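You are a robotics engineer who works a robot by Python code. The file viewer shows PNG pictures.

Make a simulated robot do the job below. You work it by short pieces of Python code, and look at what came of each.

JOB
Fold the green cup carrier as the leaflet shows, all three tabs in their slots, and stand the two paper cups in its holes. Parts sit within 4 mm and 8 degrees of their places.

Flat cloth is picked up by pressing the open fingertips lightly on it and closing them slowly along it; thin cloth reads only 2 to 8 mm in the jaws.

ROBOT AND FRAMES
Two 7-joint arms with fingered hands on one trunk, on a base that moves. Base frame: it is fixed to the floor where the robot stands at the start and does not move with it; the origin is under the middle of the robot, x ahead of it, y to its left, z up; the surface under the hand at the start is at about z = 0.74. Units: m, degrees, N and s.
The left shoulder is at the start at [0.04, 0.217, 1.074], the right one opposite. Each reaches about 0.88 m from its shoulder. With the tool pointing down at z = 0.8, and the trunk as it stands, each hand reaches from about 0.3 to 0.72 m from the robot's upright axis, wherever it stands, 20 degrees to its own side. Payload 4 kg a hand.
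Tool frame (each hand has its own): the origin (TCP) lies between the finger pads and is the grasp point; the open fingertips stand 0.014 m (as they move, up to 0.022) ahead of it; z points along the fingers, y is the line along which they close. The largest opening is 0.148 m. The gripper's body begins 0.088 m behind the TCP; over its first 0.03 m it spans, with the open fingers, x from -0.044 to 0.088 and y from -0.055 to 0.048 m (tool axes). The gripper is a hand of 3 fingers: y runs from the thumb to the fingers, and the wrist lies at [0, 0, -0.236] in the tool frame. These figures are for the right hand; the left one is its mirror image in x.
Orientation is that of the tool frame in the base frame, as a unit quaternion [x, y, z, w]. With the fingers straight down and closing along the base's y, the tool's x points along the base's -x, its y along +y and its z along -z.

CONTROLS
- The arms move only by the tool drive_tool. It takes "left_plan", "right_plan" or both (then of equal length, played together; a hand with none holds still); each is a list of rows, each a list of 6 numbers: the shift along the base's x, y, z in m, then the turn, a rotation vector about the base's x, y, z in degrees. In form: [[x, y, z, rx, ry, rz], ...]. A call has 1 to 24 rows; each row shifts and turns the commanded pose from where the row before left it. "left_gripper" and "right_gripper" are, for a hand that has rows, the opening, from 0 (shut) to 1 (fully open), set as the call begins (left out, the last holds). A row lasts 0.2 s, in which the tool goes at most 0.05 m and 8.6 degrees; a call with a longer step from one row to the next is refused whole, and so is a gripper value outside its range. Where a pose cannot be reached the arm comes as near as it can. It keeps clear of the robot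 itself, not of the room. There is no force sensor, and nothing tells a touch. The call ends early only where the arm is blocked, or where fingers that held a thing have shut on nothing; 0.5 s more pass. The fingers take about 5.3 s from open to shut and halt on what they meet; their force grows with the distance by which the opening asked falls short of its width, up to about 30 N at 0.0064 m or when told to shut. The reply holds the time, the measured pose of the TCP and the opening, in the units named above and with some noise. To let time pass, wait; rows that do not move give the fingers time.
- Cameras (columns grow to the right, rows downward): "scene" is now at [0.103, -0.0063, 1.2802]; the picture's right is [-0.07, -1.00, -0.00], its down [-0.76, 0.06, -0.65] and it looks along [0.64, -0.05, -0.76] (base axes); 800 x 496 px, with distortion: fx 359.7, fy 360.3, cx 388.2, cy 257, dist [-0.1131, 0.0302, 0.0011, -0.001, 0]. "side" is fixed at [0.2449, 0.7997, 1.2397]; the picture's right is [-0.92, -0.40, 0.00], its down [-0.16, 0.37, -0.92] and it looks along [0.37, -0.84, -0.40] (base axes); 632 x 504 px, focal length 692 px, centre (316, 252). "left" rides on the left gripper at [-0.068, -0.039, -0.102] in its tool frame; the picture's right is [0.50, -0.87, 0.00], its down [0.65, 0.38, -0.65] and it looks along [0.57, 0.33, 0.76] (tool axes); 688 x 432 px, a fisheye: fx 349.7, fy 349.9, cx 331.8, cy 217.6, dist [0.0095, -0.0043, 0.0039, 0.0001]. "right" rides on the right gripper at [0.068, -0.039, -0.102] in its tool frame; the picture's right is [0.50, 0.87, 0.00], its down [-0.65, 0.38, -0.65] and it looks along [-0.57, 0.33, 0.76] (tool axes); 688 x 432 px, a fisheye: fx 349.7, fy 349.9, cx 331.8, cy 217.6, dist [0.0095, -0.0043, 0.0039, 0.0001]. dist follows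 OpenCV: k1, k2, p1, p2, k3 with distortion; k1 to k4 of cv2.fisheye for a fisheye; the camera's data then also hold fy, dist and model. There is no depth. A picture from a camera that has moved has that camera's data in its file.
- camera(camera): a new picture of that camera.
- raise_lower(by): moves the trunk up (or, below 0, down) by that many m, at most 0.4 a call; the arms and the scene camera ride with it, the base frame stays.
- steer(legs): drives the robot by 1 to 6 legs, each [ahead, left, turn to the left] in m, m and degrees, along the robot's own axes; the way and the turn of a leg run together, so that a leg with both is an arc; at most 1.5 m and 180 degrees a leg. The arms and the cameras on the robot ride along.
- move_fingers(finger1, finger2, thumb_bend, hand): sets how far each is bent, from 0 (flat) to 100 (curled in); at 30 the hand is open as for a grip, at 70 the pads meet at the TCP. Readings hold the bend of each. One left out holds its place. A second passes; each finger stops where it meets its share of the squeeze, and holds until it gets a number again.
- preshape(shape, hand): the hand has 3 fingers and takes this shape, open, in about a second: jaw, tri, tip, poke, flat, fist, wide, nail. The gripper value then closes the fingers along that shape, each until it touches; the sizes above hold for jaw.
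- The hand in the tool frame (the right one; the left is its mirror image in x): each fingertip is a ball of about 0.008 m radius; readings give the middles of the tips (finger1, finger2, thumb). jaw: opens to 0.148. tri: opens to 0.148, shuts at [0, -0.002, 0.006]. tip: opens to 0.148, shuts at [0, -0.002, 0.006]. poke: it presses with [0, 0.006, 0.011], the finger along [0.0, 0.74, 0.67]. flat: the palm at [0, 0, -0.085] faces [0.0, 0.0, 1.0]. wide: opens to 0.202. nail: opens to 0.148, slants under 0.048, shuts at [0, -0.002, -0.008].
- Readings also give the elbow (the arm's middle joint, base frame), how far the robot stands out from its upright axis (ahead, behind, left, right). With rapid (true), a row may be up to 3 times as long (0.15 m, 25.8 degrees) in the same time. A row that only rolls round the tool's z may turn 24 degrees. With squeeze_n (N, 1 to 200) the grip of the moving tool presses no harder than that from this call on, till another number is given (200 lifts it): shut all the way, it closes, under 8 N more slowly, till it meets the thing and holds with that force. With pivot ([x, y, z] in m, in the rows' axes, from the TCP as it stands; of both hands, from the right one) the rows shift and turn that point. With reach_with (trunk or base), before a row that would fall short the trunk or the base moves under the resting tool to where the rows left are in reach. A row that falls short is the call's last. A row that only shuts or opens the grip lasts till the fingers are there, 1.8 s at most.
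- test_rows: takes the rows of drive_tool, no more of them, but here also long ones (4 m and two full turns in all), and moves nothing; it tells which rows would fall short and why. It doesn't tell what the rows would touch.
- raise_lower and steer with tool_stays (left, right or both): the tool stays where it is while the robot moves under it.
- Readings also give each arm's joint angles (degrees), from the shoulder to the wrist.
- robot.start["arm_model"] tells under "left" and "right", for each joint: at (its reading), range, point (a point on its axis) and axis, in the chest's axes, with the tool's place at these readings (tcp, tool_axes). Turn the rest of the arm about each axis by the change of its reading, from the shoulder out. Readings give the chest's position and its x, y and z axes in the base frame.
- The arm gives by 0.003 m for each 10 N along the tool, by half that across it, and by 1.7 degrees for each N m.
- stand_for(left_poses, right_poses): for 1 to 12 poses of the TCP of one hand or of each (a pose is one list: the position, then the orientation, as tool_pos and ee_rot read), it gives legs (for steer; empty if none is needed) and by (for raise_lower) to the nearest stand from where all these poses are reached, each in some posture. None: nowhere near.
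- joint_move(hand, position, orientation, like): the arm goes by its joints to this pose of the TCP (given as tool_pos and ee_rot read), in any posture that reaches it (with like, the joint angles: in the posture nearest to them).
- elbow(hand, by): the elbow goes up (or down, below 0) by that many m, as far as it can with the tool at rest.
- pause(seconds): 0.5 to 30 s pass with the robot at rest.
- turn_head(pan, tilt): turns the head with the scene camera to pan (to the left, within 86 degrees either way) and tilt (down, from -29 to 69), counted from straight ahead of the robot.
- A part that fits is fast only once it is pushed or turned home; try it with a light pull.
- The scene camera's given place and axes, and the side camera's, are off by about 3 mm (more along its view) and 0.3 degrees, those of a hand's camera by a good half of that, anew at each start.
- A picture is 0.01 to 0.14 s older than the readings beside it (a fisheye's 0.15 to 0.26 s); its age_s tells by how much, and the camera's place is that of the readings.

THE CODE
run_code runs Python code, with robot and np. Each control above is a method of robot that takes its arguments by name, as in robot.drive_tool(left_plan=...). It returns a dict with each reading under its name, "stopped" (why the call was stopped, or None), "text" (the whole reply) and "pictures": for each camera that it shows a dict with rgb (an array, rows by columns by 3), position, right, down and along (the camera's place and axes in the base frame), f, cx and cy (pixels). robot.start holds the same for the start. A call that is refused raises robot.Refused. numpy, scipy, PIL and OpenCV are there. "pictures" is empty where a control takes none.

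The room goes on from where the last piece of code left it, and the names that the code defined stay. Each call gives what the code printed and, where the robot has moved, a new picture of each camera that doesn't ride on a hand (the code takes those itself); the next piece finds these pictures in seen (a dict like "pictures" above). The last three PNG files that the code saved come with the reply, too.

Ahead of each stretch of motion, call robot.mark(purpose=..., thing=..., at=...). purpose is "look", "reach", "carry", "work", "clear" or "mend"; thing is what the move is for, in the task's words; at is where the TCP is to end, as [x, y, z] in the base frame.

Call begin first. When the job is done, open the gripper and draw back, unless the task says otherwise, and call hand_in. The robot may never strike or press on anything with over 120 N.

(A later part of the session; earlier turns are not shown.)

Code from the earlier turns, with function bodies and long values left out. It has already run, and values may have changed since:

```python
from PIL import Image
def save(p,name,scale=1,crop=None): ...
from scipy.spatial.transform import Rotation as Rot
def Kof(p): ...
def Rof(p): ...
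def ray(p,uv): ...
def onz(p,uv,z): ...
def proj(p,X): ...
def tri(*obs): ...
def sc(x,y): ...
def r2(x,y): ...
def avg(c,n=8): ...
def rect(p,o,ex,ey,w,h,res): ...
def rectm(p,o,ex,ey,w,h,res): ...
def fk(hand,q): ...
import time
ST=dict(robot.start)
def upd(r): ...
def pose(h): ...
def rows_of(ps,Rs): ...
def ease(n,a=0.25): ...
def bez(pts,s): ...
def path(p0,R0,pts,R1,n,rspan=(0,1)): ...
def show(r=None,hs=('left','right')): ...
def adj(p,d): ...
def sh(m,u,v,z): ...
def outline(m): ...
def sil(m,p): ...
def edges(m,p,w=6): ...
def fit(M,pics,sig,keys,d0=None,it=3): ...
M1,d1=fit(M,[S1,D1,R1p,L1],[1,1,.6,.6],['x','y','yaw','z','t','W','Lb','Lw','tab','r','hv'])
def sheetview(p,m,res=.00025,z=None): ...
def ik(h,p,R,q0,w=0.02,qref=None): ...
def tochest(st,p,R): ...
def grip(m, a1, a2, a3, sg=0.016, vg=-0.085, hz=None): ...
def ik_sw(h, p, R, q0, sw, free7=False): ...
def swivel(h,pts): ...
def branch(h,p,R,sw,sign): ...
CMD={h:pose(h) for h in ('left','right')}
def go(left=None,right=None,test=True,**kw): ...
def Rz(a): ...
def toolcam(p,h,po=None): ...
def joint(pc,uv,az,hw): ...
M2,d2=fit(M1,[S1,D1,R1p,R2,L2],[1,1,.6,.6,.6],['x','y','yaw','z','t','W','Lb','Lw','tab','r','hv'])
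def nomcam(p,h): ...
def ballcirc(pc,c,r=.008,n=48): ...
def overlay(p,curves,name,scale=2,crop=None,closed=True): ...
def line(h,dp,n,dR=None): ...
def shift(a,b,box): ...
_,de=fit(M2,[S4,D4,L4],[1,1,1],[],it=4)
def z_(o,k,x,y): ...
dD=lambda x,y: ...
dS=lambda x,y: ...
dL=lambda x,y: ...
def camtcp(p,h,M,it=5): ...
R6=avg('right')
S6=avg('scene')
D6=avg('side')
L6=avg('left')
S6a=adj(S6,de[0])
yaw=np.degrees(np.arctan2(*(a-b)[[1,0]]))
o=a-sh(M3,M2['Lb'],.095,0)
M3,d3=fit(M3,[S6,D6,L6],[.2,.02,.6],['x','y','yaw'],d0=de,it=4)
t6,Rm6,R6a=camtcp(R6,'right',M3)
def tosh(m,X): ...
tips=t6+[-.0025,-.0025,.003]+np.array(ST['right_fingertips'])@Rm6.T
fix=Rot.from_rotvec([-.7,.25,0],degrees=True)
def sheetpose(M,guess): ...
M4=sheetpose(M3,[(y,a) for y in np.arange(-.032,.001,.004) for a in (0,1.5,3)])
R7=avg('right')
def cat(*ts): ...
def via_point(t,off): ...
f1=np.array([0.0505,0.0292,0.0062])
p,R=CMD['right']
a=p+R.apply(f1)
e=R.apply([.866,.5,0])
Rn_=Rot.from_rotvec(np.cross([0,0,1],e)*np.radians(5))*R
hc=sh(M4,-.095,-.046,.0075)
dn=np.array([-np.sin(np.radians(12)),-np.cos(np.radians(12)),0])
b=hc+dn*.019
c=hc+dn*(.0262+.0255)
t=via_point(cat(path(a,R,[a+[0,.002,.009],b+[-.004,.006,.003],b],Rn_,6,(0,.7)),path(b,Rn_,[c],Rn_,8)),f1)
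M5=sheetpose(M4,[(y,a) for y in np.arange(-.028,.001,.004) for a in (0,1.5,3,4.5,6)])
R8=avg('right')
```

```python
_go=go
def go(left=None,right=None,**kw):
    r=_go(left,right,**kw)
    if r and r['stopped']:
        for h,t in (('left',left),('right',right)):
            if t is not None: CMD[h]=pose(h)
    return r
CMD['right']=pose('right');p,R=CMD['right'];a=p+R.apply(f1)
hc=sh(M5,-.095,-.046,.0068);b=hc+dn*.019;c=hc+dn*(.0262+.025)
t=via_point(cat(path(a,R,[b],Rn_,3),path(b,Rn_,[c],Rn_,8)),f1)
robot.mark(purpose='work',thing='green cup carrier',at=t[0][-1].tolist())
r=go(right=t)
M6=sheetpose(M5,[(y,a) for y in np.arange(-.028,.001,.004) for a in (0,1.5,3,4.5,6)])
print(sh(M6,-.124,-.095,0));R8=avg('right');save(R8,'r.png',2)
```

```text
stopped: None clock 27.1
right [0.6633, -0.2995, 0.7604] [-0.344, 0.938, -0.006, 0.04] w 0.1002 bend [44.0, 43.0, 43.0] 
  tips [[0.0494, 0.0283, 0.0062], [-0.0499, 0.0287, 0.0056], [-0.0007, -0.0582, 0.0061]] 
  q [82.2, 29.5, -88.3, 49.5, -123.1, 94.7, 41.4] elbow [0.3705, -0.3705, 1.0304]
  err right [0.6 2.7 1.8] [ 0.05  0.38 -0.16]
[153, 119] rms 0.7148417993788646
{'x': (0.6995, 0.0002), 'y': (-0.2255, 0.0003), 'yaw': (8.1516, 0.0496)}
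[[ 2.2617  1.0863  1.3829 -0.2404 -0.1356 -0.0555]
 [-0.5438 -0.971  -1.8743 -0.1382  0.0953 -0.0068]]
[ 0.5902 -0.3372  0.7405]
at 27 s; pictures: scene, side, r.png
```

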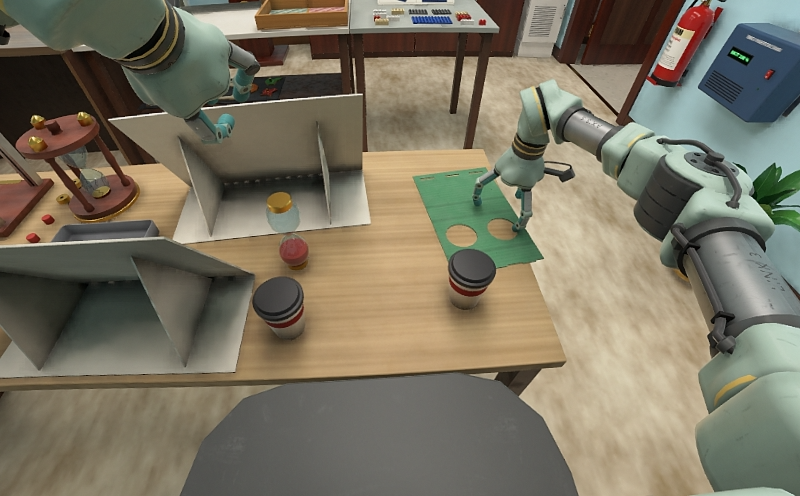

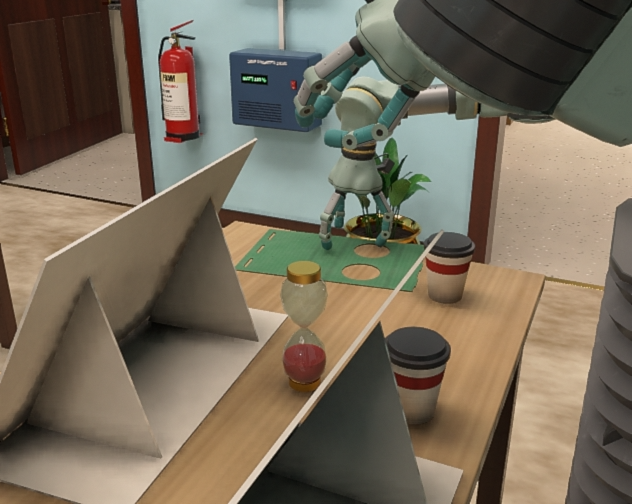

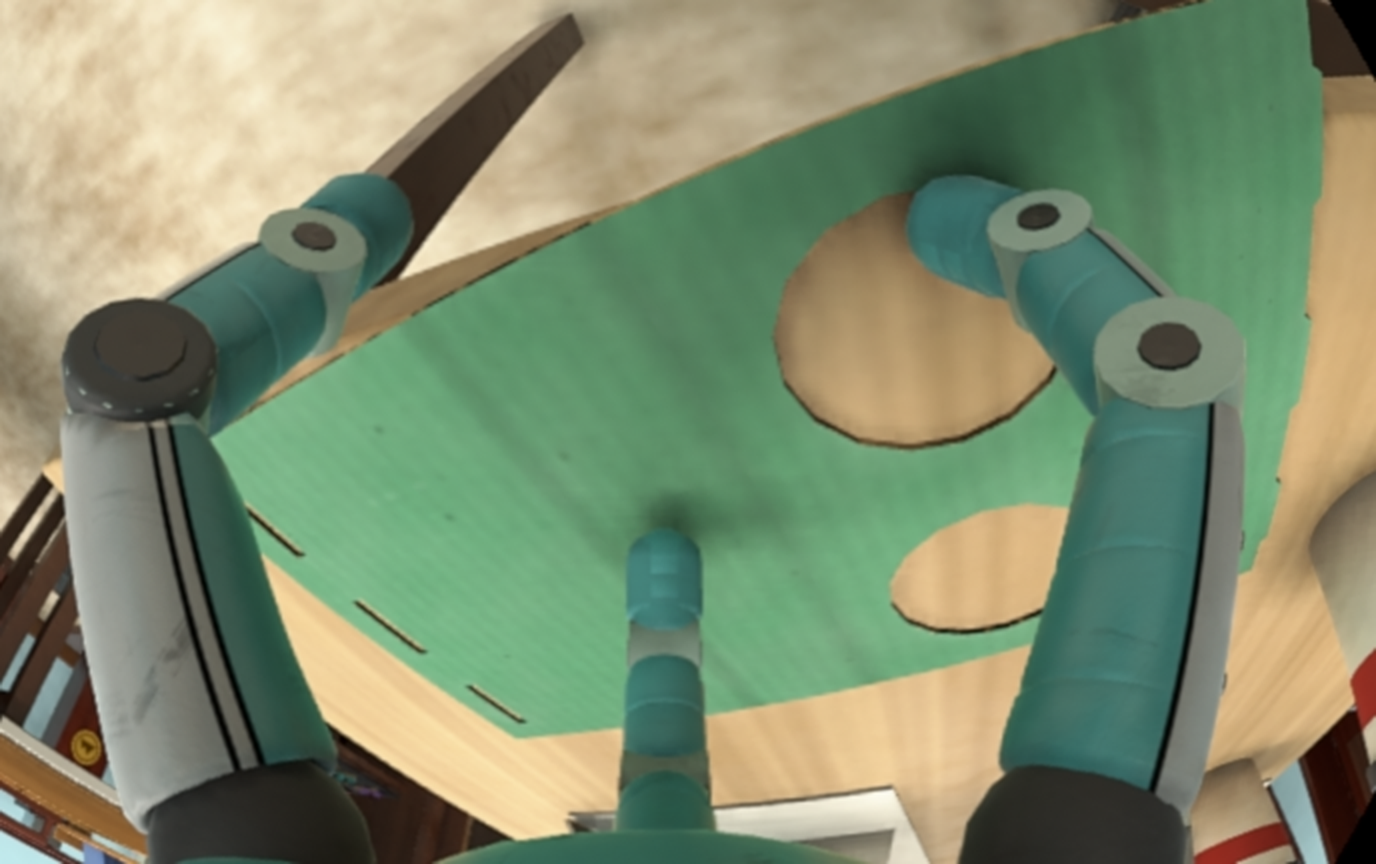

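```python
t8,Rm8,R8a=camtcp(R8,'right',M6)
print('table edge in sheet frame',[tosh(M6,onz(R8a,r2(*uv),.7405)) for uv in [(1345,111),(420,283),(50,470)]])
HA,HT,HB=.044,.101,.044
def gtop(m,a1,a2,sg=.080,vg=-.092,dz=0,hz=None):
    hz=m['t']/2 if hz is None else hz
    A=np.radians(np.cumsum([a1,a2]));e=np.c_[-np.cos(A),np.sin(A)];n=np.array([np.sin(A[1]),np.cos(A[1])])
    q=np.array([.0005,hz])+HA*e[0]+sg*e[1]+(m['t']/2-hz-.002)*n
    R=Rz(m['yaw'])*Rot.from_rotvec([0,A[1],0])*Rot.from_matrix(np.array([[1,0,0],[0,0,-1],[0,1,0]]).T)
    return sh(m,q[0],vg,q[1]+dz),R
def pushrot(m,tu=33,tv=27):
    z=np.array([-np.sin(np.radians(tu))*np.cos(np.radians(tv)),np.sin(np.radians(tv)),-np.cos(np.radians(tu))*np.cos(np.radians(tv))])
    e=np.array([1.,0,0]);e-=z*(e@z);e/=np.linalg.norm(e)
    return Rz(m['yaw'])*Rot.from_matrix(np.c_[e,np.cross(z,e),z])*Rz(-30)
Mt=dict(M6,y=M6['y']-.003,yaw=8.6)
def here(st,p,R):
    H=Rz(-st[2]);return H.apply(p-[st[0],st[1],0]),H*R
def tst(st,L_,R_):
    a={}
    for h,s in (('left',L_),('right',R_)):
        s=[CMD[h]]+[here(st,*x) for x in s];a[h+'_plan']=rows_of([x[0] for x in s],[x[1] for x in s])
    return robot.test_rows(**a)['text'].split('\n')[:-2]
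RP=pushrot(Mt)
for ur,vr in [(-.02,-.71),(-.06,-.71),(.02,-.71),(-.02,-.68),(-.02,-.74)]:
    st=(*sh(Mt,ur,vr,0)[:2],90+Mt['yaw'])
    Ls=[gtop(Mt,0,0,vg=-.16,dz=.15),gtop(Mt,0,0,vg=-.14),gtop(Mt,0,0)]+[gtop(Mt,a,0) for a in (30,60,90)]+[gtop(Mt,90,a) for a in (30,60,90,90,90,90)]
    rp=lambda u,v,z:(sh(Mt,u,v,z),RP)
    Rs_=[rp(.16,-.13,.2),rp(.06,0,.04)]+[rp(.06,0,.018)]*5+[rp(.16,0,.04),rp(.2,0,.08),rp(.135,0,.065),rp(.13,0,.035),rp(.117,0,.028)]
    print(ur,vr,st,tst(st,Ls,Rs_))
```

```text
[113] rms 1.1225331571278905
{}
[[ 0.8269  1.658   4.0267 -0.0468  0.2766 -0.1036]]
tcp [ 0.6645 -0.2963  0.7585] tool z [ 0.0803  0.0176 -0.9966]
table edge in sheet frame [array([-0.2002, -0.0658, -0.    ]), array([-0.0051, -0.1002, -0.    ]), array([ 0.1903, -0.1205, -0.    ])]
-0.02 -0.71 (np.float64(0.7858514852493396), np.float64(-0.9335518292020374), 98.6) ['left hand would fall short: row 1, 2, 3, 4, 5, 6, 7, 8, 9, 10, 11, 12 (row 1: joint 5 at its end (1 is at the shoulder); short by 0.132 m and 49.0 degrees; another posture of the arm reaches the last pose; with reach_with the robot looks for a place from which the rows are in reach)']
-0.06 -0.71 (np.float64(0.7463012300074594), np.float64(-0.9395332429397858), 98.6) ['left hand would fall short: row 1, 2, 3, 4, 5, 6, 7, 8, 9, 10, 11, 12 (row 1: joint 5 at its end (1 is at the shoulder); short by 0.141 m and 48.0 degrees; another posture of the arm reaches the last pose; with reach_with the robot looks for a place from which the rows are in reach)']
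0.02 -0.71 (np.float64(0.8254017404912198), np.float64(-0.927570415464289), 98.6) ['left hand would fall short: row 1, 2, 3, 4, 5, 6, 7, 8, 9, 10, 11, 12 (row 1: joint 5 at its end (1 is at the shoulder); short by 0.127 m and 49.0 degrees; another posture of the arm reaches the last pose; with reach_with the robot looks for a place from which the rows are in reach)']
-0.02 -0.68 (np.float64(0.7813654249460283), np.float64(-0.9038891377706273), 98.6) ['left hand would fall short: row 1, 2, 3, 4, 5, 6, 7, 8, 9, 10, 11, 12 (row 1: joint 5 at its end (1 is at the shoulder); short by 0.131 m and 49.0 degrees; another posture of the arm reaches the last pose; with reach_with the robot looks for a place from which the rows are in reach)']
-0.02 -0.74 (np.float64(0.7903375455526509), np.float64(-0.9632145206334476), 98.6) ['left hand would fall short: row 1, 2, 3, 4, 5, 6, 7, 8, 9, 10, 11, 12 (row 1: joint 5 at its end (1 is at the shoulder); short by 0.135 m and 48.0 degrees; another posture of the arm reaches the last pose; with reach_with the robot looks for a place from which the rows are in reach)']
at 27 s; pictures: scene, side
```

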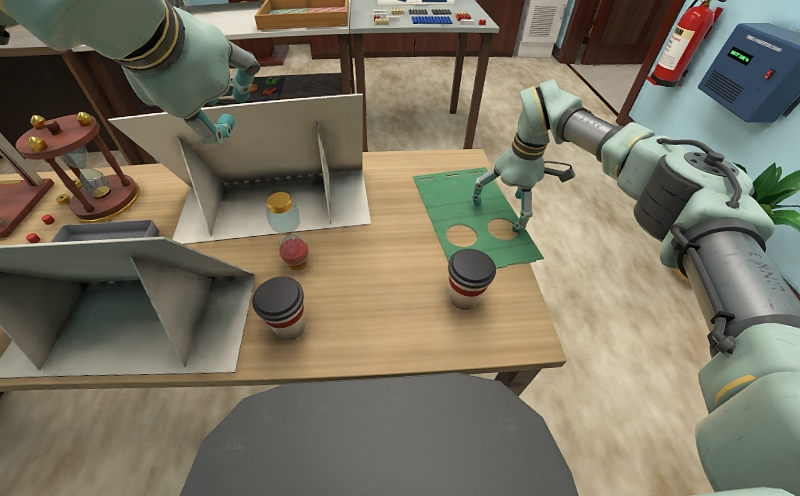

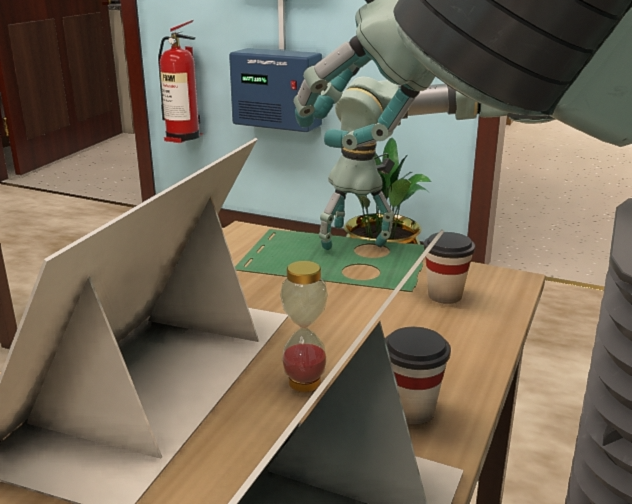

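```python
def gtop(m,a1,a2,sg=.068,vg=-.092,dz=0,hz=None):
    # thumb on the outer face, two fingers on the inner face
    hz=m['t']/2 if hz is None else hz
    A=np.radians(np.cumsum([a1,a2]));e=np.c_[-np.cos(A),np.sin(A)];n=np.array([np.sin(A[1]),np.cos(A[1])])
    q=np.array([.0005,hz])+HA*e[0]+sg*e[1]+(m['t']/2-hz+.002)*n
    R=Rz(m['yaw'])*Rot.from_rotvec([0,A[1],0])*Rot.from_matrix(np.array([[-1,0,0],[0,0,1],[0,1,0]]).T)
    return sh(m,q[0],vg,q[1]+dz),R
st=(*sh(Mt,-.04,-.71,0)[:2],90+Mt['yaw'],0);print(st)
q0=np.array(ST['left_joint angles'])
for sw in (30,60):
    qa=branch('left',*tochest(st,*gtop(Mt,0,0,vg=-.18,dz=.02)),sw,-1);print('neg',qa.round())
    print(np.array([fk('left',q0+(qa-q0)*s)[0] for s in np.linspace(0,1,9)]).round(2).tolist())
    print([branch('left',*tochest(st,*gtop(Mt,*a)),sw,-1).round().tolist() for a in [(0,0),(90,0),(90,90)]])
p_,R_=gtop(Mt,0,0,vg=-.18,dz=.02);qa=branch('left',*tochest(st,p_,R_*Rz(180)),40,1);print('pos',qa.round())
print(np.array([fk('left',q0+(qa-q0)*s)[0] for s in np.linspace(0,1,9)]).round(2).tolist())
Lp=[gtop(Mt,0,0,vg=-.17),gtop(Mt,0,0),gtop(Mt,45,0),gtop(Mt,90,0),gtop(Mt,90,45),gtop(Mt,90,90)]
Rp=[(sh(Mt,*x),RP) for x in [(.06,0,.018),(.2,0,.08),(.117,0,.028)]]
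fl=lambda L:[[*map(float,here(st,*x)[0]),*map(float,here(st,*x)[1].as_quat())] for x in L]
print(robot.stand_for(left_poses=fl(Lp),right_poses=fl(Rp))['text'])
```

```text
(np.float64(0.7660763576283994), np.float64(-0.9365425360709116), 98.6, 0)
neg [ 12.  17. -53. 110. -43. -68.  94.]
[[0.51, 0.16, 0.01], [0.5, 0.06, -0.06], [0.46, -0.03, -0.1], [0.42, -0.1, -0.09], [0.41, -0.13, -0.07], [0.45, -0.13, -0.05], [0.5, -0.08, -0.08], [0.54, -0.01, -0.18], [0.52, 0.07, -0.31]]
[[19.0, 11.0, -47.0, 91.0, -47.0, -55.0, 96.0], [32.0, -0.0, -56.0, 95.0, -29.0, -77.0, -3.0], [32.0, -9.0, -63.0, 73.0, -41.0, -75.0, -76.0]]
neg [ 33.  25. -82. 110. -24. -97. 120.]
[[0.51, 0.16, 0.01], [0.5, 0.07, -0.06], [0.46, -0.02, -0.1], [0.43, -0.09, -0.1], [0.43, -0.12, -0.08], [0.47, -0.11, -0.07], [0.52, -0.07, -0.11], [0.55, -0.0, -0.2], [0.52, 0.07, -0.31]]
[[36.0, 20.0, -76.0, 91.0, -29.0, -79.0, 119.0], [50.0, 7.0, -81.0, 95.0, -8.0, -100.0, 25.0], [48.0, -5.0, -87.0, 73.0, -15.0, -95.0, -55.0]]
pos [ 19.  21. -63. 110.  98.  78.  58.]
[[0.51, 0.16, 0.01], [0.4, 0.11, -0.11], [0.27, 0.08, -0.13], [0.19, 0.05, -0.06], [0.2, 0.05, 0.03], [0.29, 0.06, 0.08], [0.43, 0.08, 0.03], [0.52, 0.09, -0.11], [0.52, 0.07, -0.31]]
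legs: [[0.0, -0.15, 0.0], [0.0, 0.0, 15.0]]
by: -0.1
at 27 s; pictures: scene, side
```

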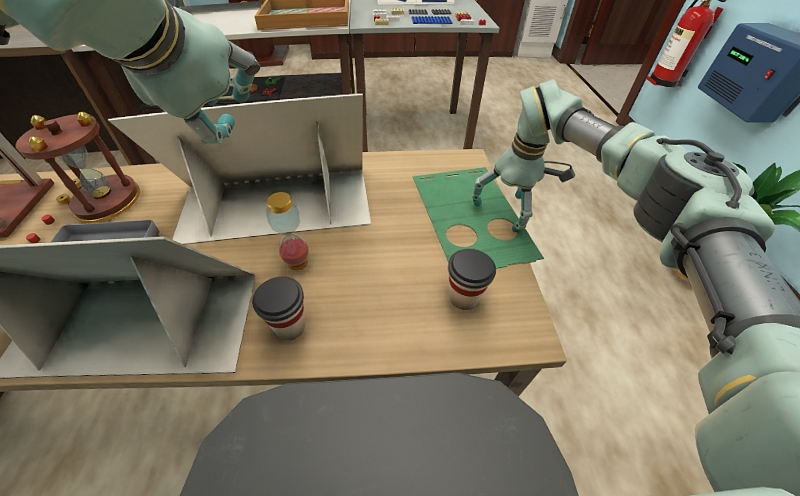

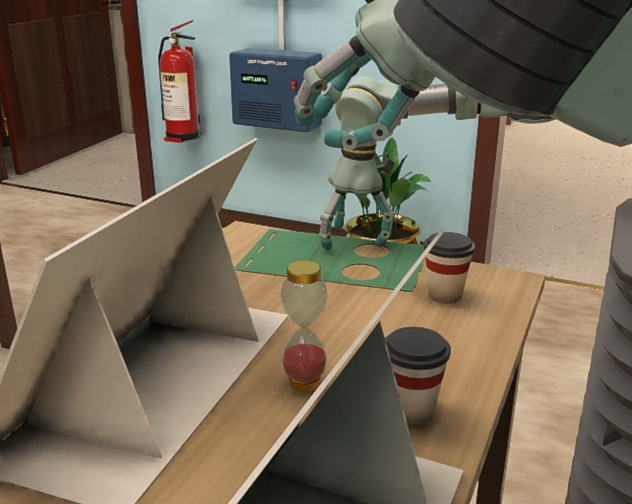

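```python
for x in Lp: print('L',robot.stand_for(left_poses=fl([x]))['text'].replace('\n',' '))
for x in Rp: print('R',robot.stand_for(right_poses=fl([x]))['text'].replace('\n',' '))
for ur,vr,dh in [(0,-.71,0),(0.04,-.71,0),(0.04,-.69,5),(0.08,-.69,10),(0,-.68,0),(-.04,-.68,0),(-.04,-.74,0)]:
    st=(*sh(Mt,ur,vr,0)[:2],90+Mt['yaw']+dh,0)
    print(ur,vr,dh,robot.stand_for(left_poses=fl(Lp),right_poses=fl(Rp))['text'].replace('\n',' '))
```

```text
L legs: [[0.0, 0.075, 0.0]] by: 0.0
L legs: [[0.0, -0.075, 0.0]] by: 0.0
L legs: [] by: 0.0
L legs: [] by: 0.0
L legs: [] by: 0.0
L legs: [] by: -0.1
R legs: [[0.075, 0.0, 0.0]] by: 0.0
R legs: [[0.075, 0.0, 0.0]] by: 0.0
R legs: [[0.075, 0.0, 0.0]] by: 0.0
0 -0.71 0 legs: [[0.075, -0.075, 0.0]] by: -0.1
0.04 -0.71 0 legs: [[0.075, -0.075, 0.0]] by: -0.1
0.04 -0.69 5 legs: [[0.075, -0.075, 0.0]] by: 0.0
0.08 -0.69 10 legs: [] by: -0.1
0 -0.68 0 legs: [[0.0, -0.075, 0.0], [0.0, 0.0, 15.0]] by: 0.0
-0.04 -0.68 0 legs: [[0.0, 0.0, 15.0]] by: -0.2
-0.04 -0.74 0 legs: [[0.075, 0.0, 0.0], [0.0, 0.0, 15.0]] by: -0.2
at 27 s; pictures: scene, side
```

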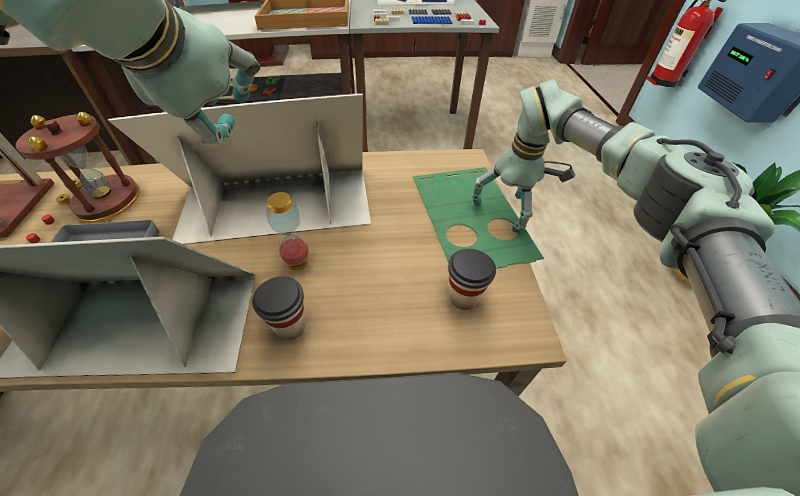

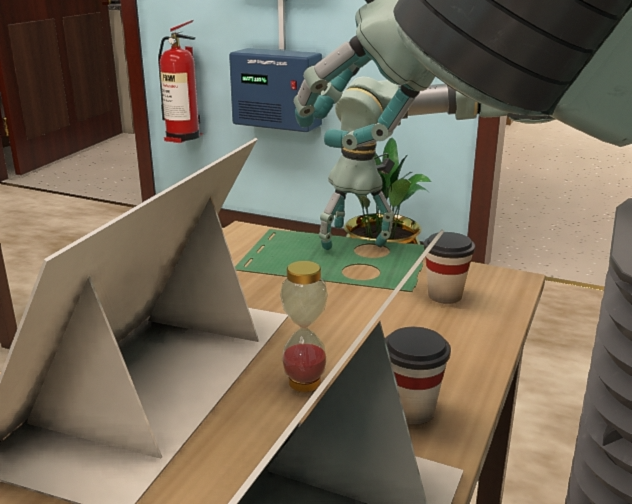

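```python
st=(*sh(Mt,0.0,-.70,0)[:2],90+Mt['yaw']+2,0)
def fwd(yaw,pitch,roll):  # tool z by yaw (left +) and pitch (up +); roll 0 = thumb under
    return Rz(yaw)*Rot.from_euler('y',-pitch,degrees=True)*Rot.from_matrix(np.array([[0,1,0],[0,0,1],[1,0,0]]).T)*Rz(roll)
def tl_(pre,up=False):
    s=[CMD['left']]+pre+[here(st,x[0],x[1]*Rz(180*up)) for x in [gtop(Mt,0,0,vg=-.14)]+Lp[1:]]
    return robot.test_rows(left_plan=rows_of([x[0] for x in s],[x[1] for x in s]))['text'].split('\n')[0][:150]
t0=time.time()
for yaw in (0,-15,-30,-45):
  for pitch in (0,20):
    pre=[(np.array([.62,.1,.9]),fwd(yaw,pitch,-45))]
    print(yaw,pitch,'under',tl_(pre))
    pre=[(np.array([.62,.1,.9]),fwd(yaw,pitch,-135))]
    print(yaw,pitch,'up   ',tl_(pre,True))
print(time.time()-t0,(fwd(0,-45,0).inv()*CMD['left'][1]).as_rotvec(degrees=True))
```

```text
0 0 under left hand would fall short: row 1, 2, 3, 4, 5, 6, 7 (row 1: joint 3, 5 at its end (1 is at the shoulder); short by 0.111 m and 45.0 degrees; another p
0 0 up    left hand would fall short: row 1, 2, 3, 4, 5, 6, 7 (row 1: joint 5 at its end (1 is at the shoulder); short by 0.136 m and 30.0 degrees; another post
0 20 under left hand would fall short: row 1, 2, 3, 4, 5, 6, 7 (row 1: joint 3, 5 at its end (1 is at the shoulder); short by 0.13 m and 58.0 degrees; another po
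0 20 up    left hand would fall short: row 1, 2, 3, 4, 5, 6, 7 (row 1: joint 5 at its end (1 is at the shoulder); short by 0.156 m and 49.0 degrees; another post
-15 0 under left hand would fall short: row 1, 2, 3, 4, 5, 6, 7 (row 1: joint 3, 5 at its end (1 is at the shoulder); short by 0.134 m and 57.0 degrees; another p
-15 0 up    left hand would fall short: row 1, 2, 3, 4, 5, 6, 7 (row 1: joint 5 at its end (1 is at the shoulder); short by 0.137 m and 31.0 degrees; another post
-15 20 under left hand would fall short: row 1, 2, 3, 4, 5, 6, 7 (row 1: joint 3, 5 at its end (1 is at the shoulder); short by 0.147 m and 68.0 degrees; another p
-15 20 up    left hand would fall short: row 1, 2, 3, 4, 5, 6, 7 (row 1: joint 5 at its end (1 is at the shoulder); short by 0.157 m and 49.0 degrees; another post
-30 0 under left hand would fall short: row 1, 2, 3, 4, 5, 6, 7 (row 1: joint 5 at its end (1 is at the shoulder); short by 0.147 m and 68.0 degrees; another post
-30 0 up    left hand would fall short: row 1, 2, 3, 4, 5, 6, 7 (row 1: joint 5 at its end (1 is at the shoulder); short by 0.131 m and 32.0 degrees; another post
-30 20 under left hand would fall short: row 1, 2, 3, 4, 5, 6, 7 (row 1: joint 5 at its end (1 is at the shoulder); short by 0.159 m and 77.0 degrees; another post
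-30 20 up    left hand would fall short: row 1, 2, 3, 4, 5, 6, 7 (row 1: joint 5 at its end (1 is at the shoulder); short by 0.154 m and 50.0 degrees; another post
-45 0 under left hand would fall short: row 1, 2, 3, 4, 5, 6, 7 (row 1: joint 5 at its end (1 is at the shoulder); short by 0.155 m and 78.0 degrees; another post
-45 0 up    left hand would fall short: row 1, 2, 3, 4, 5, 6, 7 (row 1: joint 5 at its end (1 is at the shoulder); short by 0.109 m and 31.0 degrees; another post
-45 20 under left hand would fall short: row 1, 2, 3, 4, 5, 6, 7 (row 1: joint 5 at its end (1 is at the shoulder); short by 0.165 m and 86.0 degrees; another post
-45 20 up    left hand would fall short: row 1, 2, 3, 4, 5, 6, 7 (row 1: joint 5 at its end (1 is at the shoulder); short by 0.146 m and 52.0 degrees; another post
10.173245668411255 [   0.   -0. -120.]
at 27 s; pictures: scene, side
```

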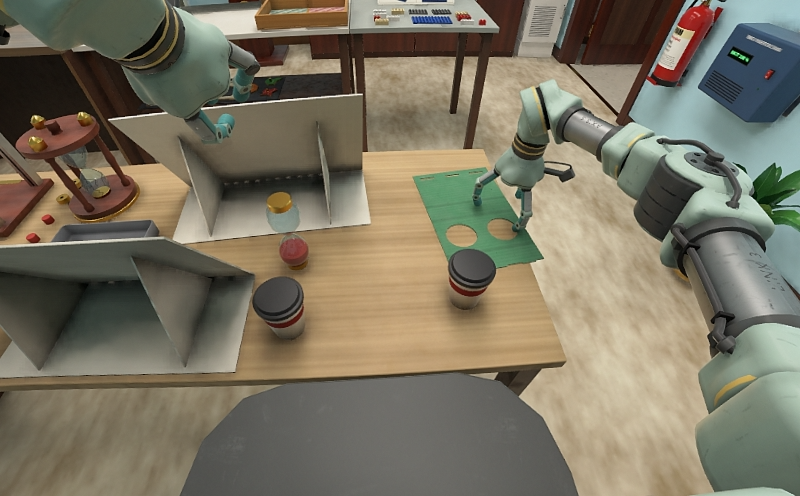

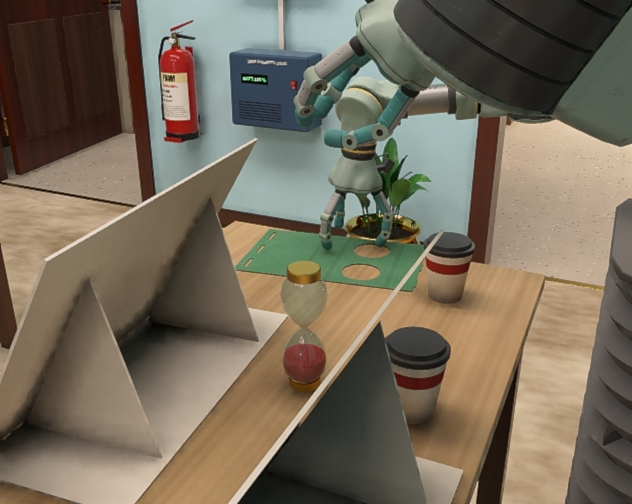

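```python
for yaw in (-40,-55,-70):
  for pitch in (0,25):
    w=np.array([.5,.15,1.0])
    A_=fwd(yaw,-30,-90);B_=fwd(yaw+10,pitch,-60)
    pre=[(w+A_.apply([0,0,.236])+[0,0,.05],A_),(w+B_.apply([0,0,.236])-[0,0,.05],B_)]
    print(yaw,pitch,'under',tl_(pre))
    pre=[(pre[0][0],fwd(yaw,-30,-120)),(pre[1][0],fwd(yaw+10,pitch,-150))]
    print(yaw,pitch,'up   ',tl_(pre,True))
```

```text
-40 0 under left hand would fall short: row 2, 3, 4, 5, 6, 7, 8 (row 2: joint 5 at its end (1 is at the shoulder); short by 0.033 m and 26.0 degrees; another post
-40 0 up    left hand would fall short: row 3, 4, 5, 6, 7, 8 (row 3: joint 5 at its end (1 is at the shoulder); short by 0.25 m and 40.0 degrees; another posture 
-40 25 under left hand would fall short: row 2, 3, 4, 5, 6, 7, 8 (row 2: joint 5 at its end (1 is at the shoulder); short by 0.097 m and 49.0 degrees; another post
-40 25 up    left hand would fall short: row 3, 4, 5, 6, 7, 8 (row 3: the arm would meet the robot's body; short by 0.26 m and 34.0 degrees; another posture of the
-55 0 under left hand would fall short: row 3, 4, 5, 6, 7, 8 (row 3: joint 5 at its end (1 is at the shoulder); short by 0.193 m and 54.0 degrees; another posture
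-55 0 up    left hand would fall short: row 3, 4, 5, 6, 7, 8 (row 3: the arm would meet the robot's body; short by 0.162 m and 33.0 degrees; another posture of th
-55 25 under left hand would fall short: row 3, 4, 5, 6, 7, 8 (row 3: the arm would meet the robot's body; short by 0.175 m and 44.0 degrees; another posture of th
-55 25 up    left hand would fall short: row 3, 4, 5, 6, 7, 8 (row 3: the arm would meet the robot's body; short by 0.201 m and 32.0 degrees; another posture of th
-70 0 under left hand would fall short: row 3, 4, 5, 6, 7, 8 (row 3: joint 5, 7 at its end (1 is at the shoulder); short by 0.16 m and 51.0 degrees; another postu
-70 0 up    every row is in reach
-70 25 under left hand would fall short: row 3, 4, 5, 6, 7, 8 (row 3: joint 5, 7 at its end (1 is at the shoulder); short by 0.15 m and 42.0 degrees; another postu
-70 25 up    every row is in reach
at 27 s; pictures: scene, side
```

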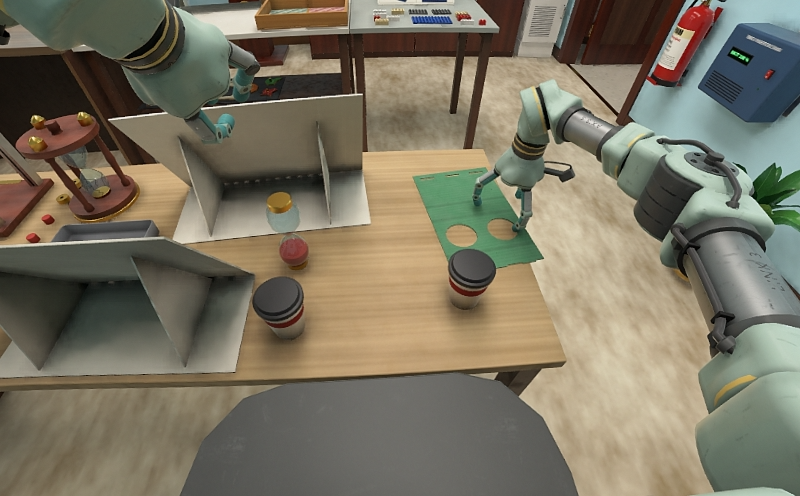

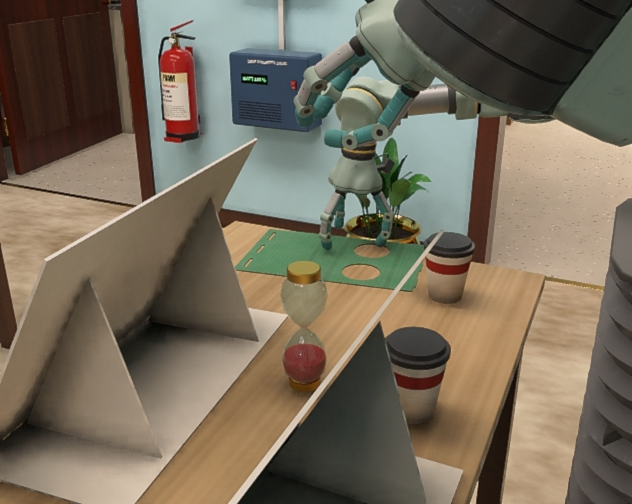

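```python
w=np.array([.5,.15,1.0]);A_=fwd(-70,-30,-120);B_=fwd(-60,0,-150)
Ls=[CMD['left'],(w+A_.apply([0,0,.236])+[0,0,.05],A_),(w+B_.apply([0,0,.236])-[0,0,.05],B_)]+[here(st,x[0],x[1]*Rz(180)) for x in [gtop(Mt,0,0,vg=-.14)]+Lp[1:]+[Lp[-1]]*3]
rp=lambda u,v,z:here(st,sh(Mt,u,v,z),RP)
trav=rp(.25,-.09,.17);print(trav[0])
Rs_=[CMD['right']]+[trav]*3+[rp(.06,0,.018)]*4+[rp(.2,0,.08),rp(.135,0,.065),rp(.13,0,.035),rp(.117,0,.028)]
print(robot.test_rows(left_plan=rows_of(*zip(*Ls)),right_plan=rows_of(*zip(*Rs_)))['text'])
robot.mark(purpose='work',thing='green cup carrier',at=(CMD['right'][0]+[0,-.004,0]).tolist())
r=go(right=line('right',(0,-.004,0),2))
M7=sheetpose(M6,[(-.003,.5)]);print(sh(M7,-.124,-.095,0))
```

```text
[ 0.6009 -0.2711  0.9105]
left hand would fall short: row 9, 10, 11 (row 9: joint 3, 7 at its end (1 is at the shoulder); short by 0.003 m and 1.0 degrees; another posture of the arm reaches the last pose; with reach_with the robot looks for a place from which the rows are in reach)
left fingertips at the last pose, as now bent (base frame): [[0.61, -0.106, 0.795], [0.611, -0.072, 0.795], [0.611, -0.089, 0.765]]
right fingertips at the last pose, as now bent (base frame): [[0.711, -0.187, 0.739], [0.649, -0.11, 0.749], [0.735, -0.113, 0.802]]
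stopped: None clock 27.9
right [0.6621, -0.3039, 0.7594] [-0.344, 0.938, -0.006, 0.04] w 0.1013 bend [42.0, 43.0, 43.0] 
  tips [[0.0507, 0.0294, 0.0064], [-0.0499, 0.0287, 0.0056], [-0.0003, -0.0579, 0.0066]] 
  q [82.2, 29.8, -88.3, 49.2, -122.9, 94.6, 40.8] elbow [0.3693, -0.3719, 1.0285]
  err right [-0.6  2.3  0.8] [ 0.05  0.38 -0.16]
[146, 113] rms 0.4661568958403178
{'x': (0.6963, 0.0002), 'y': (-0.2311, 0.0003), 'yaw': (8.4025, 0.0513)}
[[ 2.232   1.1052  1.3718 -0.2309 -0.1366 -0.0405]
 [-0.5439 -0.9727 -1.8729 -0.1376  0.0949 -0.0074]]
[ 0.5875 -0.3432  0.7405]
at 28 s; pictures: scene, side
```

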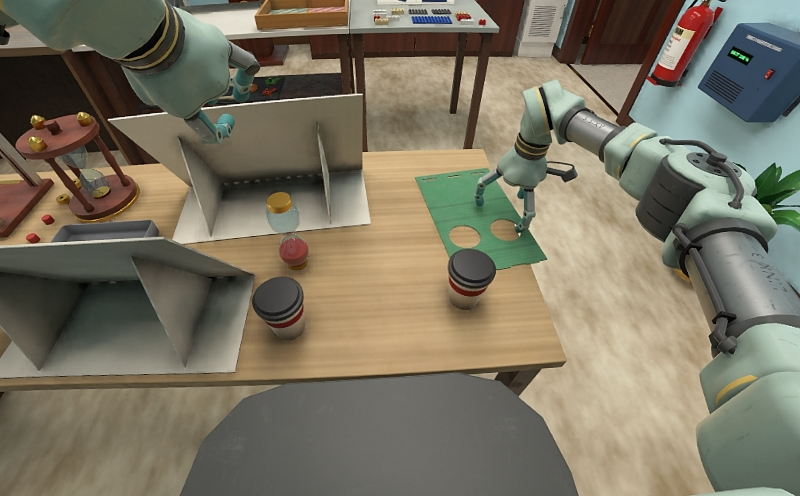

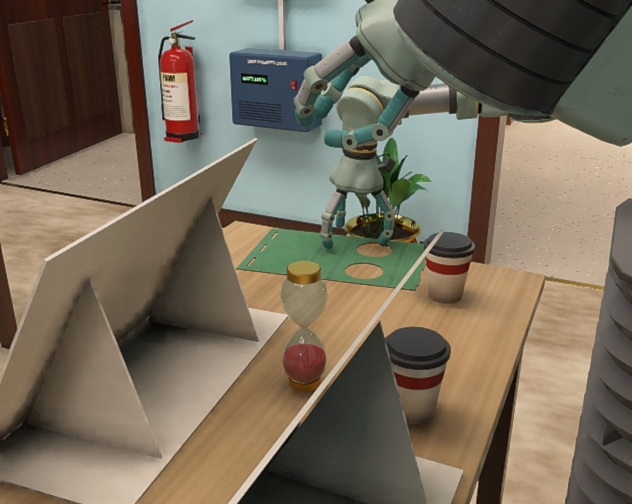

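```python
pt=np.array([.58,-.34,.93])
robot.mark(purpose='clear',thing='green cup carrier',at=pt.tolist())
r=go(right=line('right',(0,.003,.015),2))
p,R=CMD['right']
r=go(right=path(p,R,[p+[0,0,.08],pt],trav[1],15,(.05,1)),right_gripper=.03)
M7=sheetpose(M7,[(0,0)]);print(sh(M7,-.124,-.095,0))
R9=avg('right');save(R9,'r.png',2);print(ST['stands out'])
```

```text
stopped: None clock 29.7
right [0.6631, -0.3021, 0.7729] [-0.345, 0.937, -0.009, 0.044] w 0.1022 bend [43.0, 43.0, 43.0] 
  tips [[0.0504, 0.0305, 0.0059], [-0.0499, 0.0287, 0.0056], [-0.0003, -0.0579, 0.0066]] 
  q [83.5, 30.4, -88.5, 51.1, -123.2, 95.6, 41.6] elbow [0.3681, -0.3768, 1.036]
  err right [ 0.4  1.1 -0.7] [-0.12 -0.17 -0.03]
stopped: None clock 33.1
right [0.5784, -0.3388, 0.9286] [0.835, -0.422, 0.11, -0.337] w 0.0032 bend [69.0, 69.0, 69.0] 
  tips [[0.0093, 0.0042, 0.007], [-0.0095, 0.0055, 0.0059], [0.0001, -0.0098, 0.0064]] 
  q [83.3, 67.5, -74.4, 94.4, -97.3, 70.8, -32.3] elbow [0.2062, -0.5423, 1.0601]
  err right [-1.6  1.2 -1.4] [-0.05  0.16  0.12]
[165, 122] rms 0.5210241419943258
{'x': (0.6949, 0.0002), 'y': (-0.2338, 0.0003), 'yaw': (8.5723, 0.0488)}
[[ 2.2551  1.1071  1.3945 -0.2303 -0.1324 -0.0405]
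 [-0.5441 -0.976  -1.8773 -0.1364  0.0951 -0.0078]]
[ 0.5865 -0.3462  0.7405]
[0.619, 0.276, 0.494, 0.613]
at 33 s; pictures: scene, side, r.png
```

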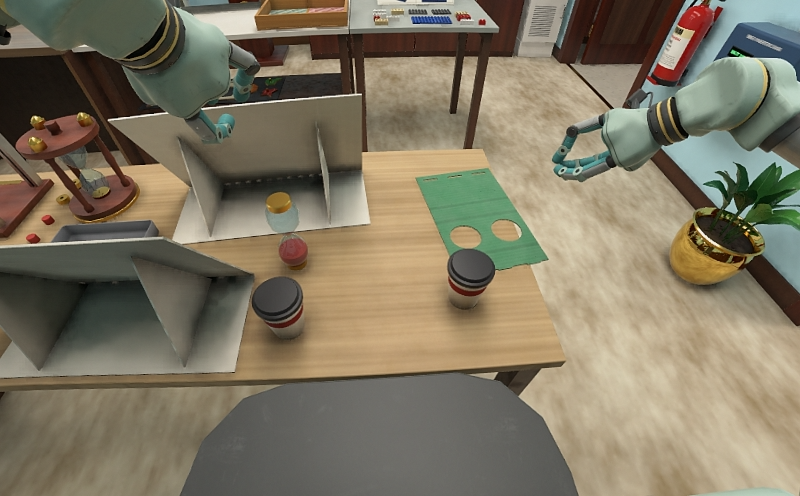

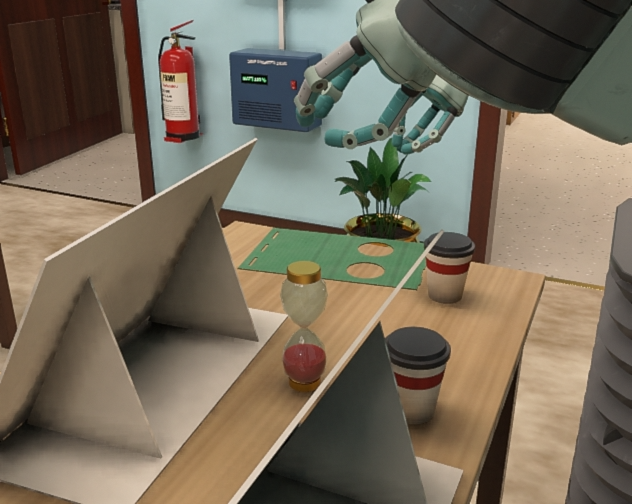

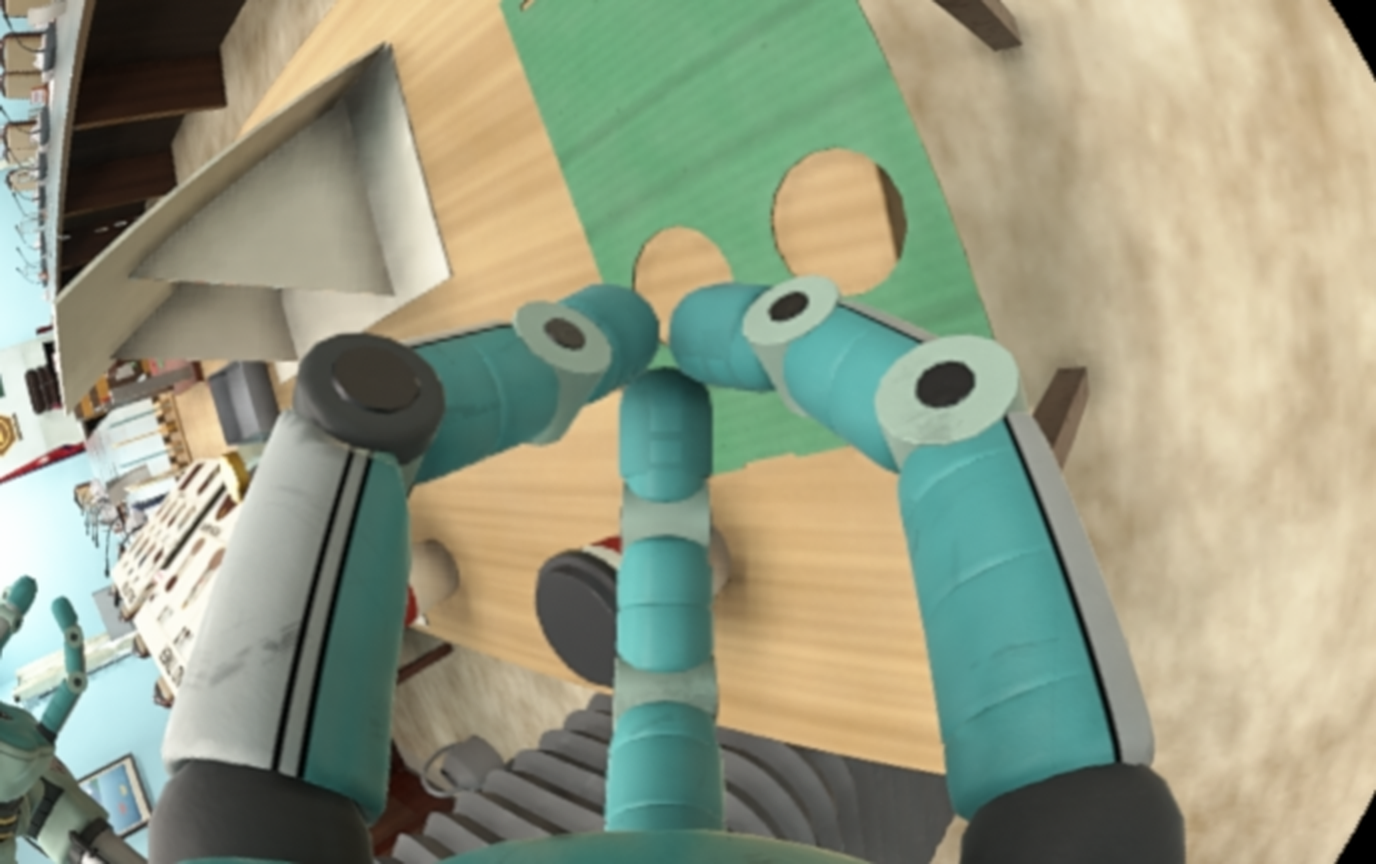

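```python
S9=avg('scene');D9=avg('side');L9=avg('left')
_,d9=fit(M7,[S9,D9,L9],[.2,.02,1],[],d0=de,it=4)
S9a,D9a,L9a=[adj(p,d) for p,d in zip([S9,D9,L9],d9)]
def circ(c,r,z,n=60):
    a=np.linspace(0,2*np.pi,n,endpoint=False);return np.c_[c[0]+r*np.cos(a),c[1]+r*np.sin(a),np.full(n,z)]
cR=tri((S9a,sc(793,747)),(D9a,(449.5,241.5)));cL=tri((S9a,(277,296)),(D9a,(417,341)));print(cR,cL)
cR,cL=cR[0],cL[0]
def cupc(c): return [circ(c,.034,c[2]),circ(c,.039,c[2]-.011),circ(c,.026,.7405)]
overlay(D9,[proj(D9a,x) for c in (cR,cL) for x in cupc(c)],'d.png',6,(370,220,490,435))
overlay(S9,[proj(S9a,x) for c in (cR,cL) for x in cupc(c)],'s.png',6,(240,235,510,350))
```

```text
[165, 122, 170] rms 0.48420011920522904
{}
[[ 2.3336  1.1709  1.4029 -0.2228 -0.1386 -0.0306]
 [-0.5445 -0.976  -1.8771 -0.1364  0.095  -0.0079]
 [ 3.5782  2.1997 -3.1926  0.0901 -0.2264  0.1034]]
(array([ 0.4487, -0.1666,  0.8339]), [0.0011, 0.0011]) (array([0.4113, 0.136 , 0.8339]), [0.0004, 0.0004])
at 33 s; pictures: d.png, s.png
```

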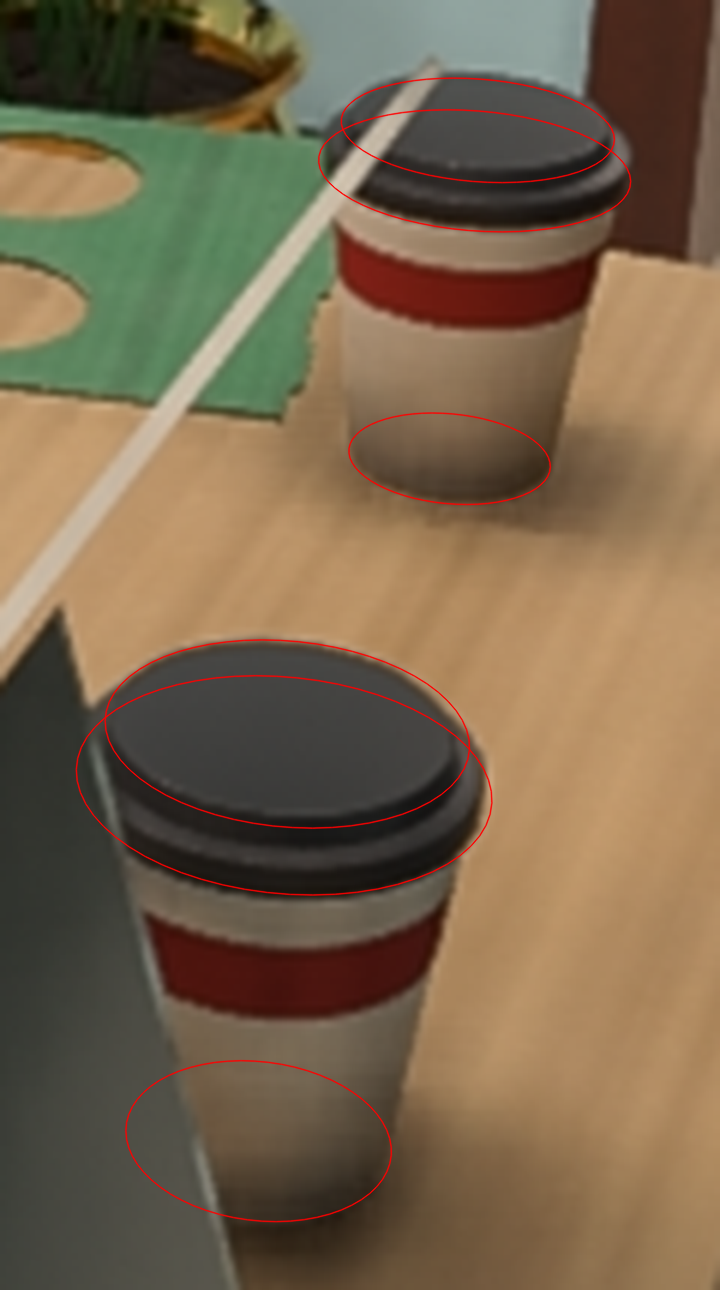

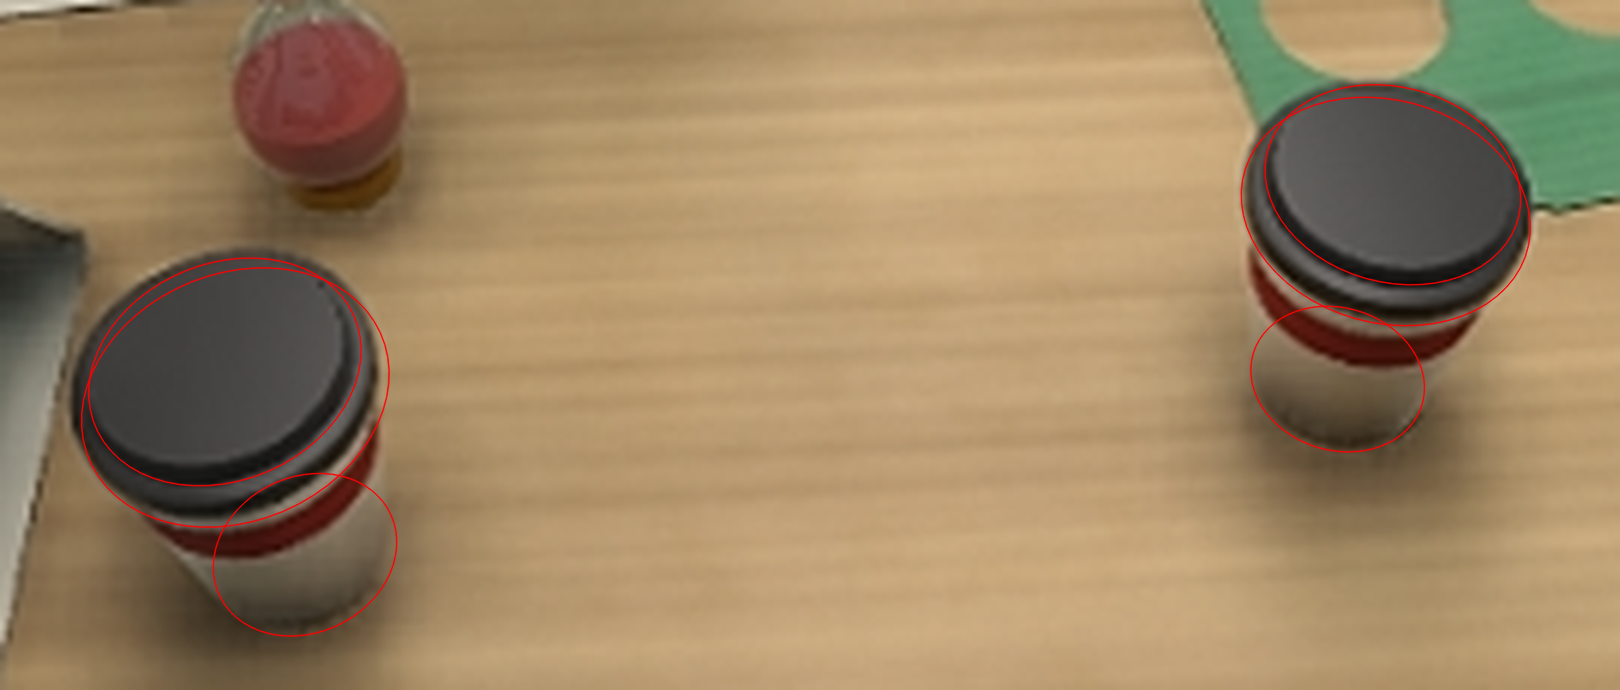

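```python
def arcleg(a,b):
    d=Rz(-a[2]).apply([b[0]-a[0],b[1]-a[1],0])[:2];th=np.radians(b[2]-a[2])
    if abs(th)>1e-4:
        V=np.array([[np.sin(th),-(1-np.cos(th))],[1-np.cos(th),np.sin(th)]])/th;d=np.linalg.solve(V,d)
    return [float(d[0]),float(d[1]),float(b[2]-a[2])]
T=(*sh(M7,0,-.70,0)[:2],100.);a0=ST['robot x, y, heading'];a1=(-.06,-.35,0.1)
legs=[arcleg(a0,a1),arcleg(a1,T)];print(T,legs)
robot.mark(purpose='reach',thing='green cup carrier',at=gtop(M7,0,0)[0].tolist())
r=robot.steer(legs=legs);show(r);print(ST['robot x, y, heading'],ST['chest position'])
CMD={h:pose(h) for h in ('left','right')}
```

```text
(np.float64(0.7992591619998588), np.float64(-0.9259313434641772), 100.0) [[-0.058608333129322836, -0.34849824000674995, 0.0], [0.12554377803764524, -1.1713688137140212, 99.9]]
stopped: None clock 41.2
left [0.5711, -0.4572, 1.0812] [0.833, -0.403, -0.217, -0.312] w 0.024 bend [64.0, 64.0, 64.0] 
  tips [[-0.017, 0.01, 0.0055], [0.0167, 0.0096, 0.0052], [0.0002, -0.0195, 0.006]] 
  q [119.5, 40.9, -89.4, 124.6, -139.6, 108.1, -10.9] elbow [0.3314, -0.7205, 1.2197]
right [1.0546, -0.3247, 0.9284] [0.864, 0.357, -0.184, -0.303] w 0.0032 bend [69.0, 69.0, 69.0] 
  tips [[0.0093, 0.0042, 0.007], [-0.0095, 0.0055, 0.0059], [0.0001, -0.0098, 0.0064]] 
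  q [83.5, 67.5, -74.4, 94.4, -97.4, 71.0, -32.2] elbow [1.3109, -0.6624, 1.0648]
[0.8022, -0.9479, 98.5] [0.8072, -0.9434, 1.0734]
at 41 s; pictures: scene, side
```

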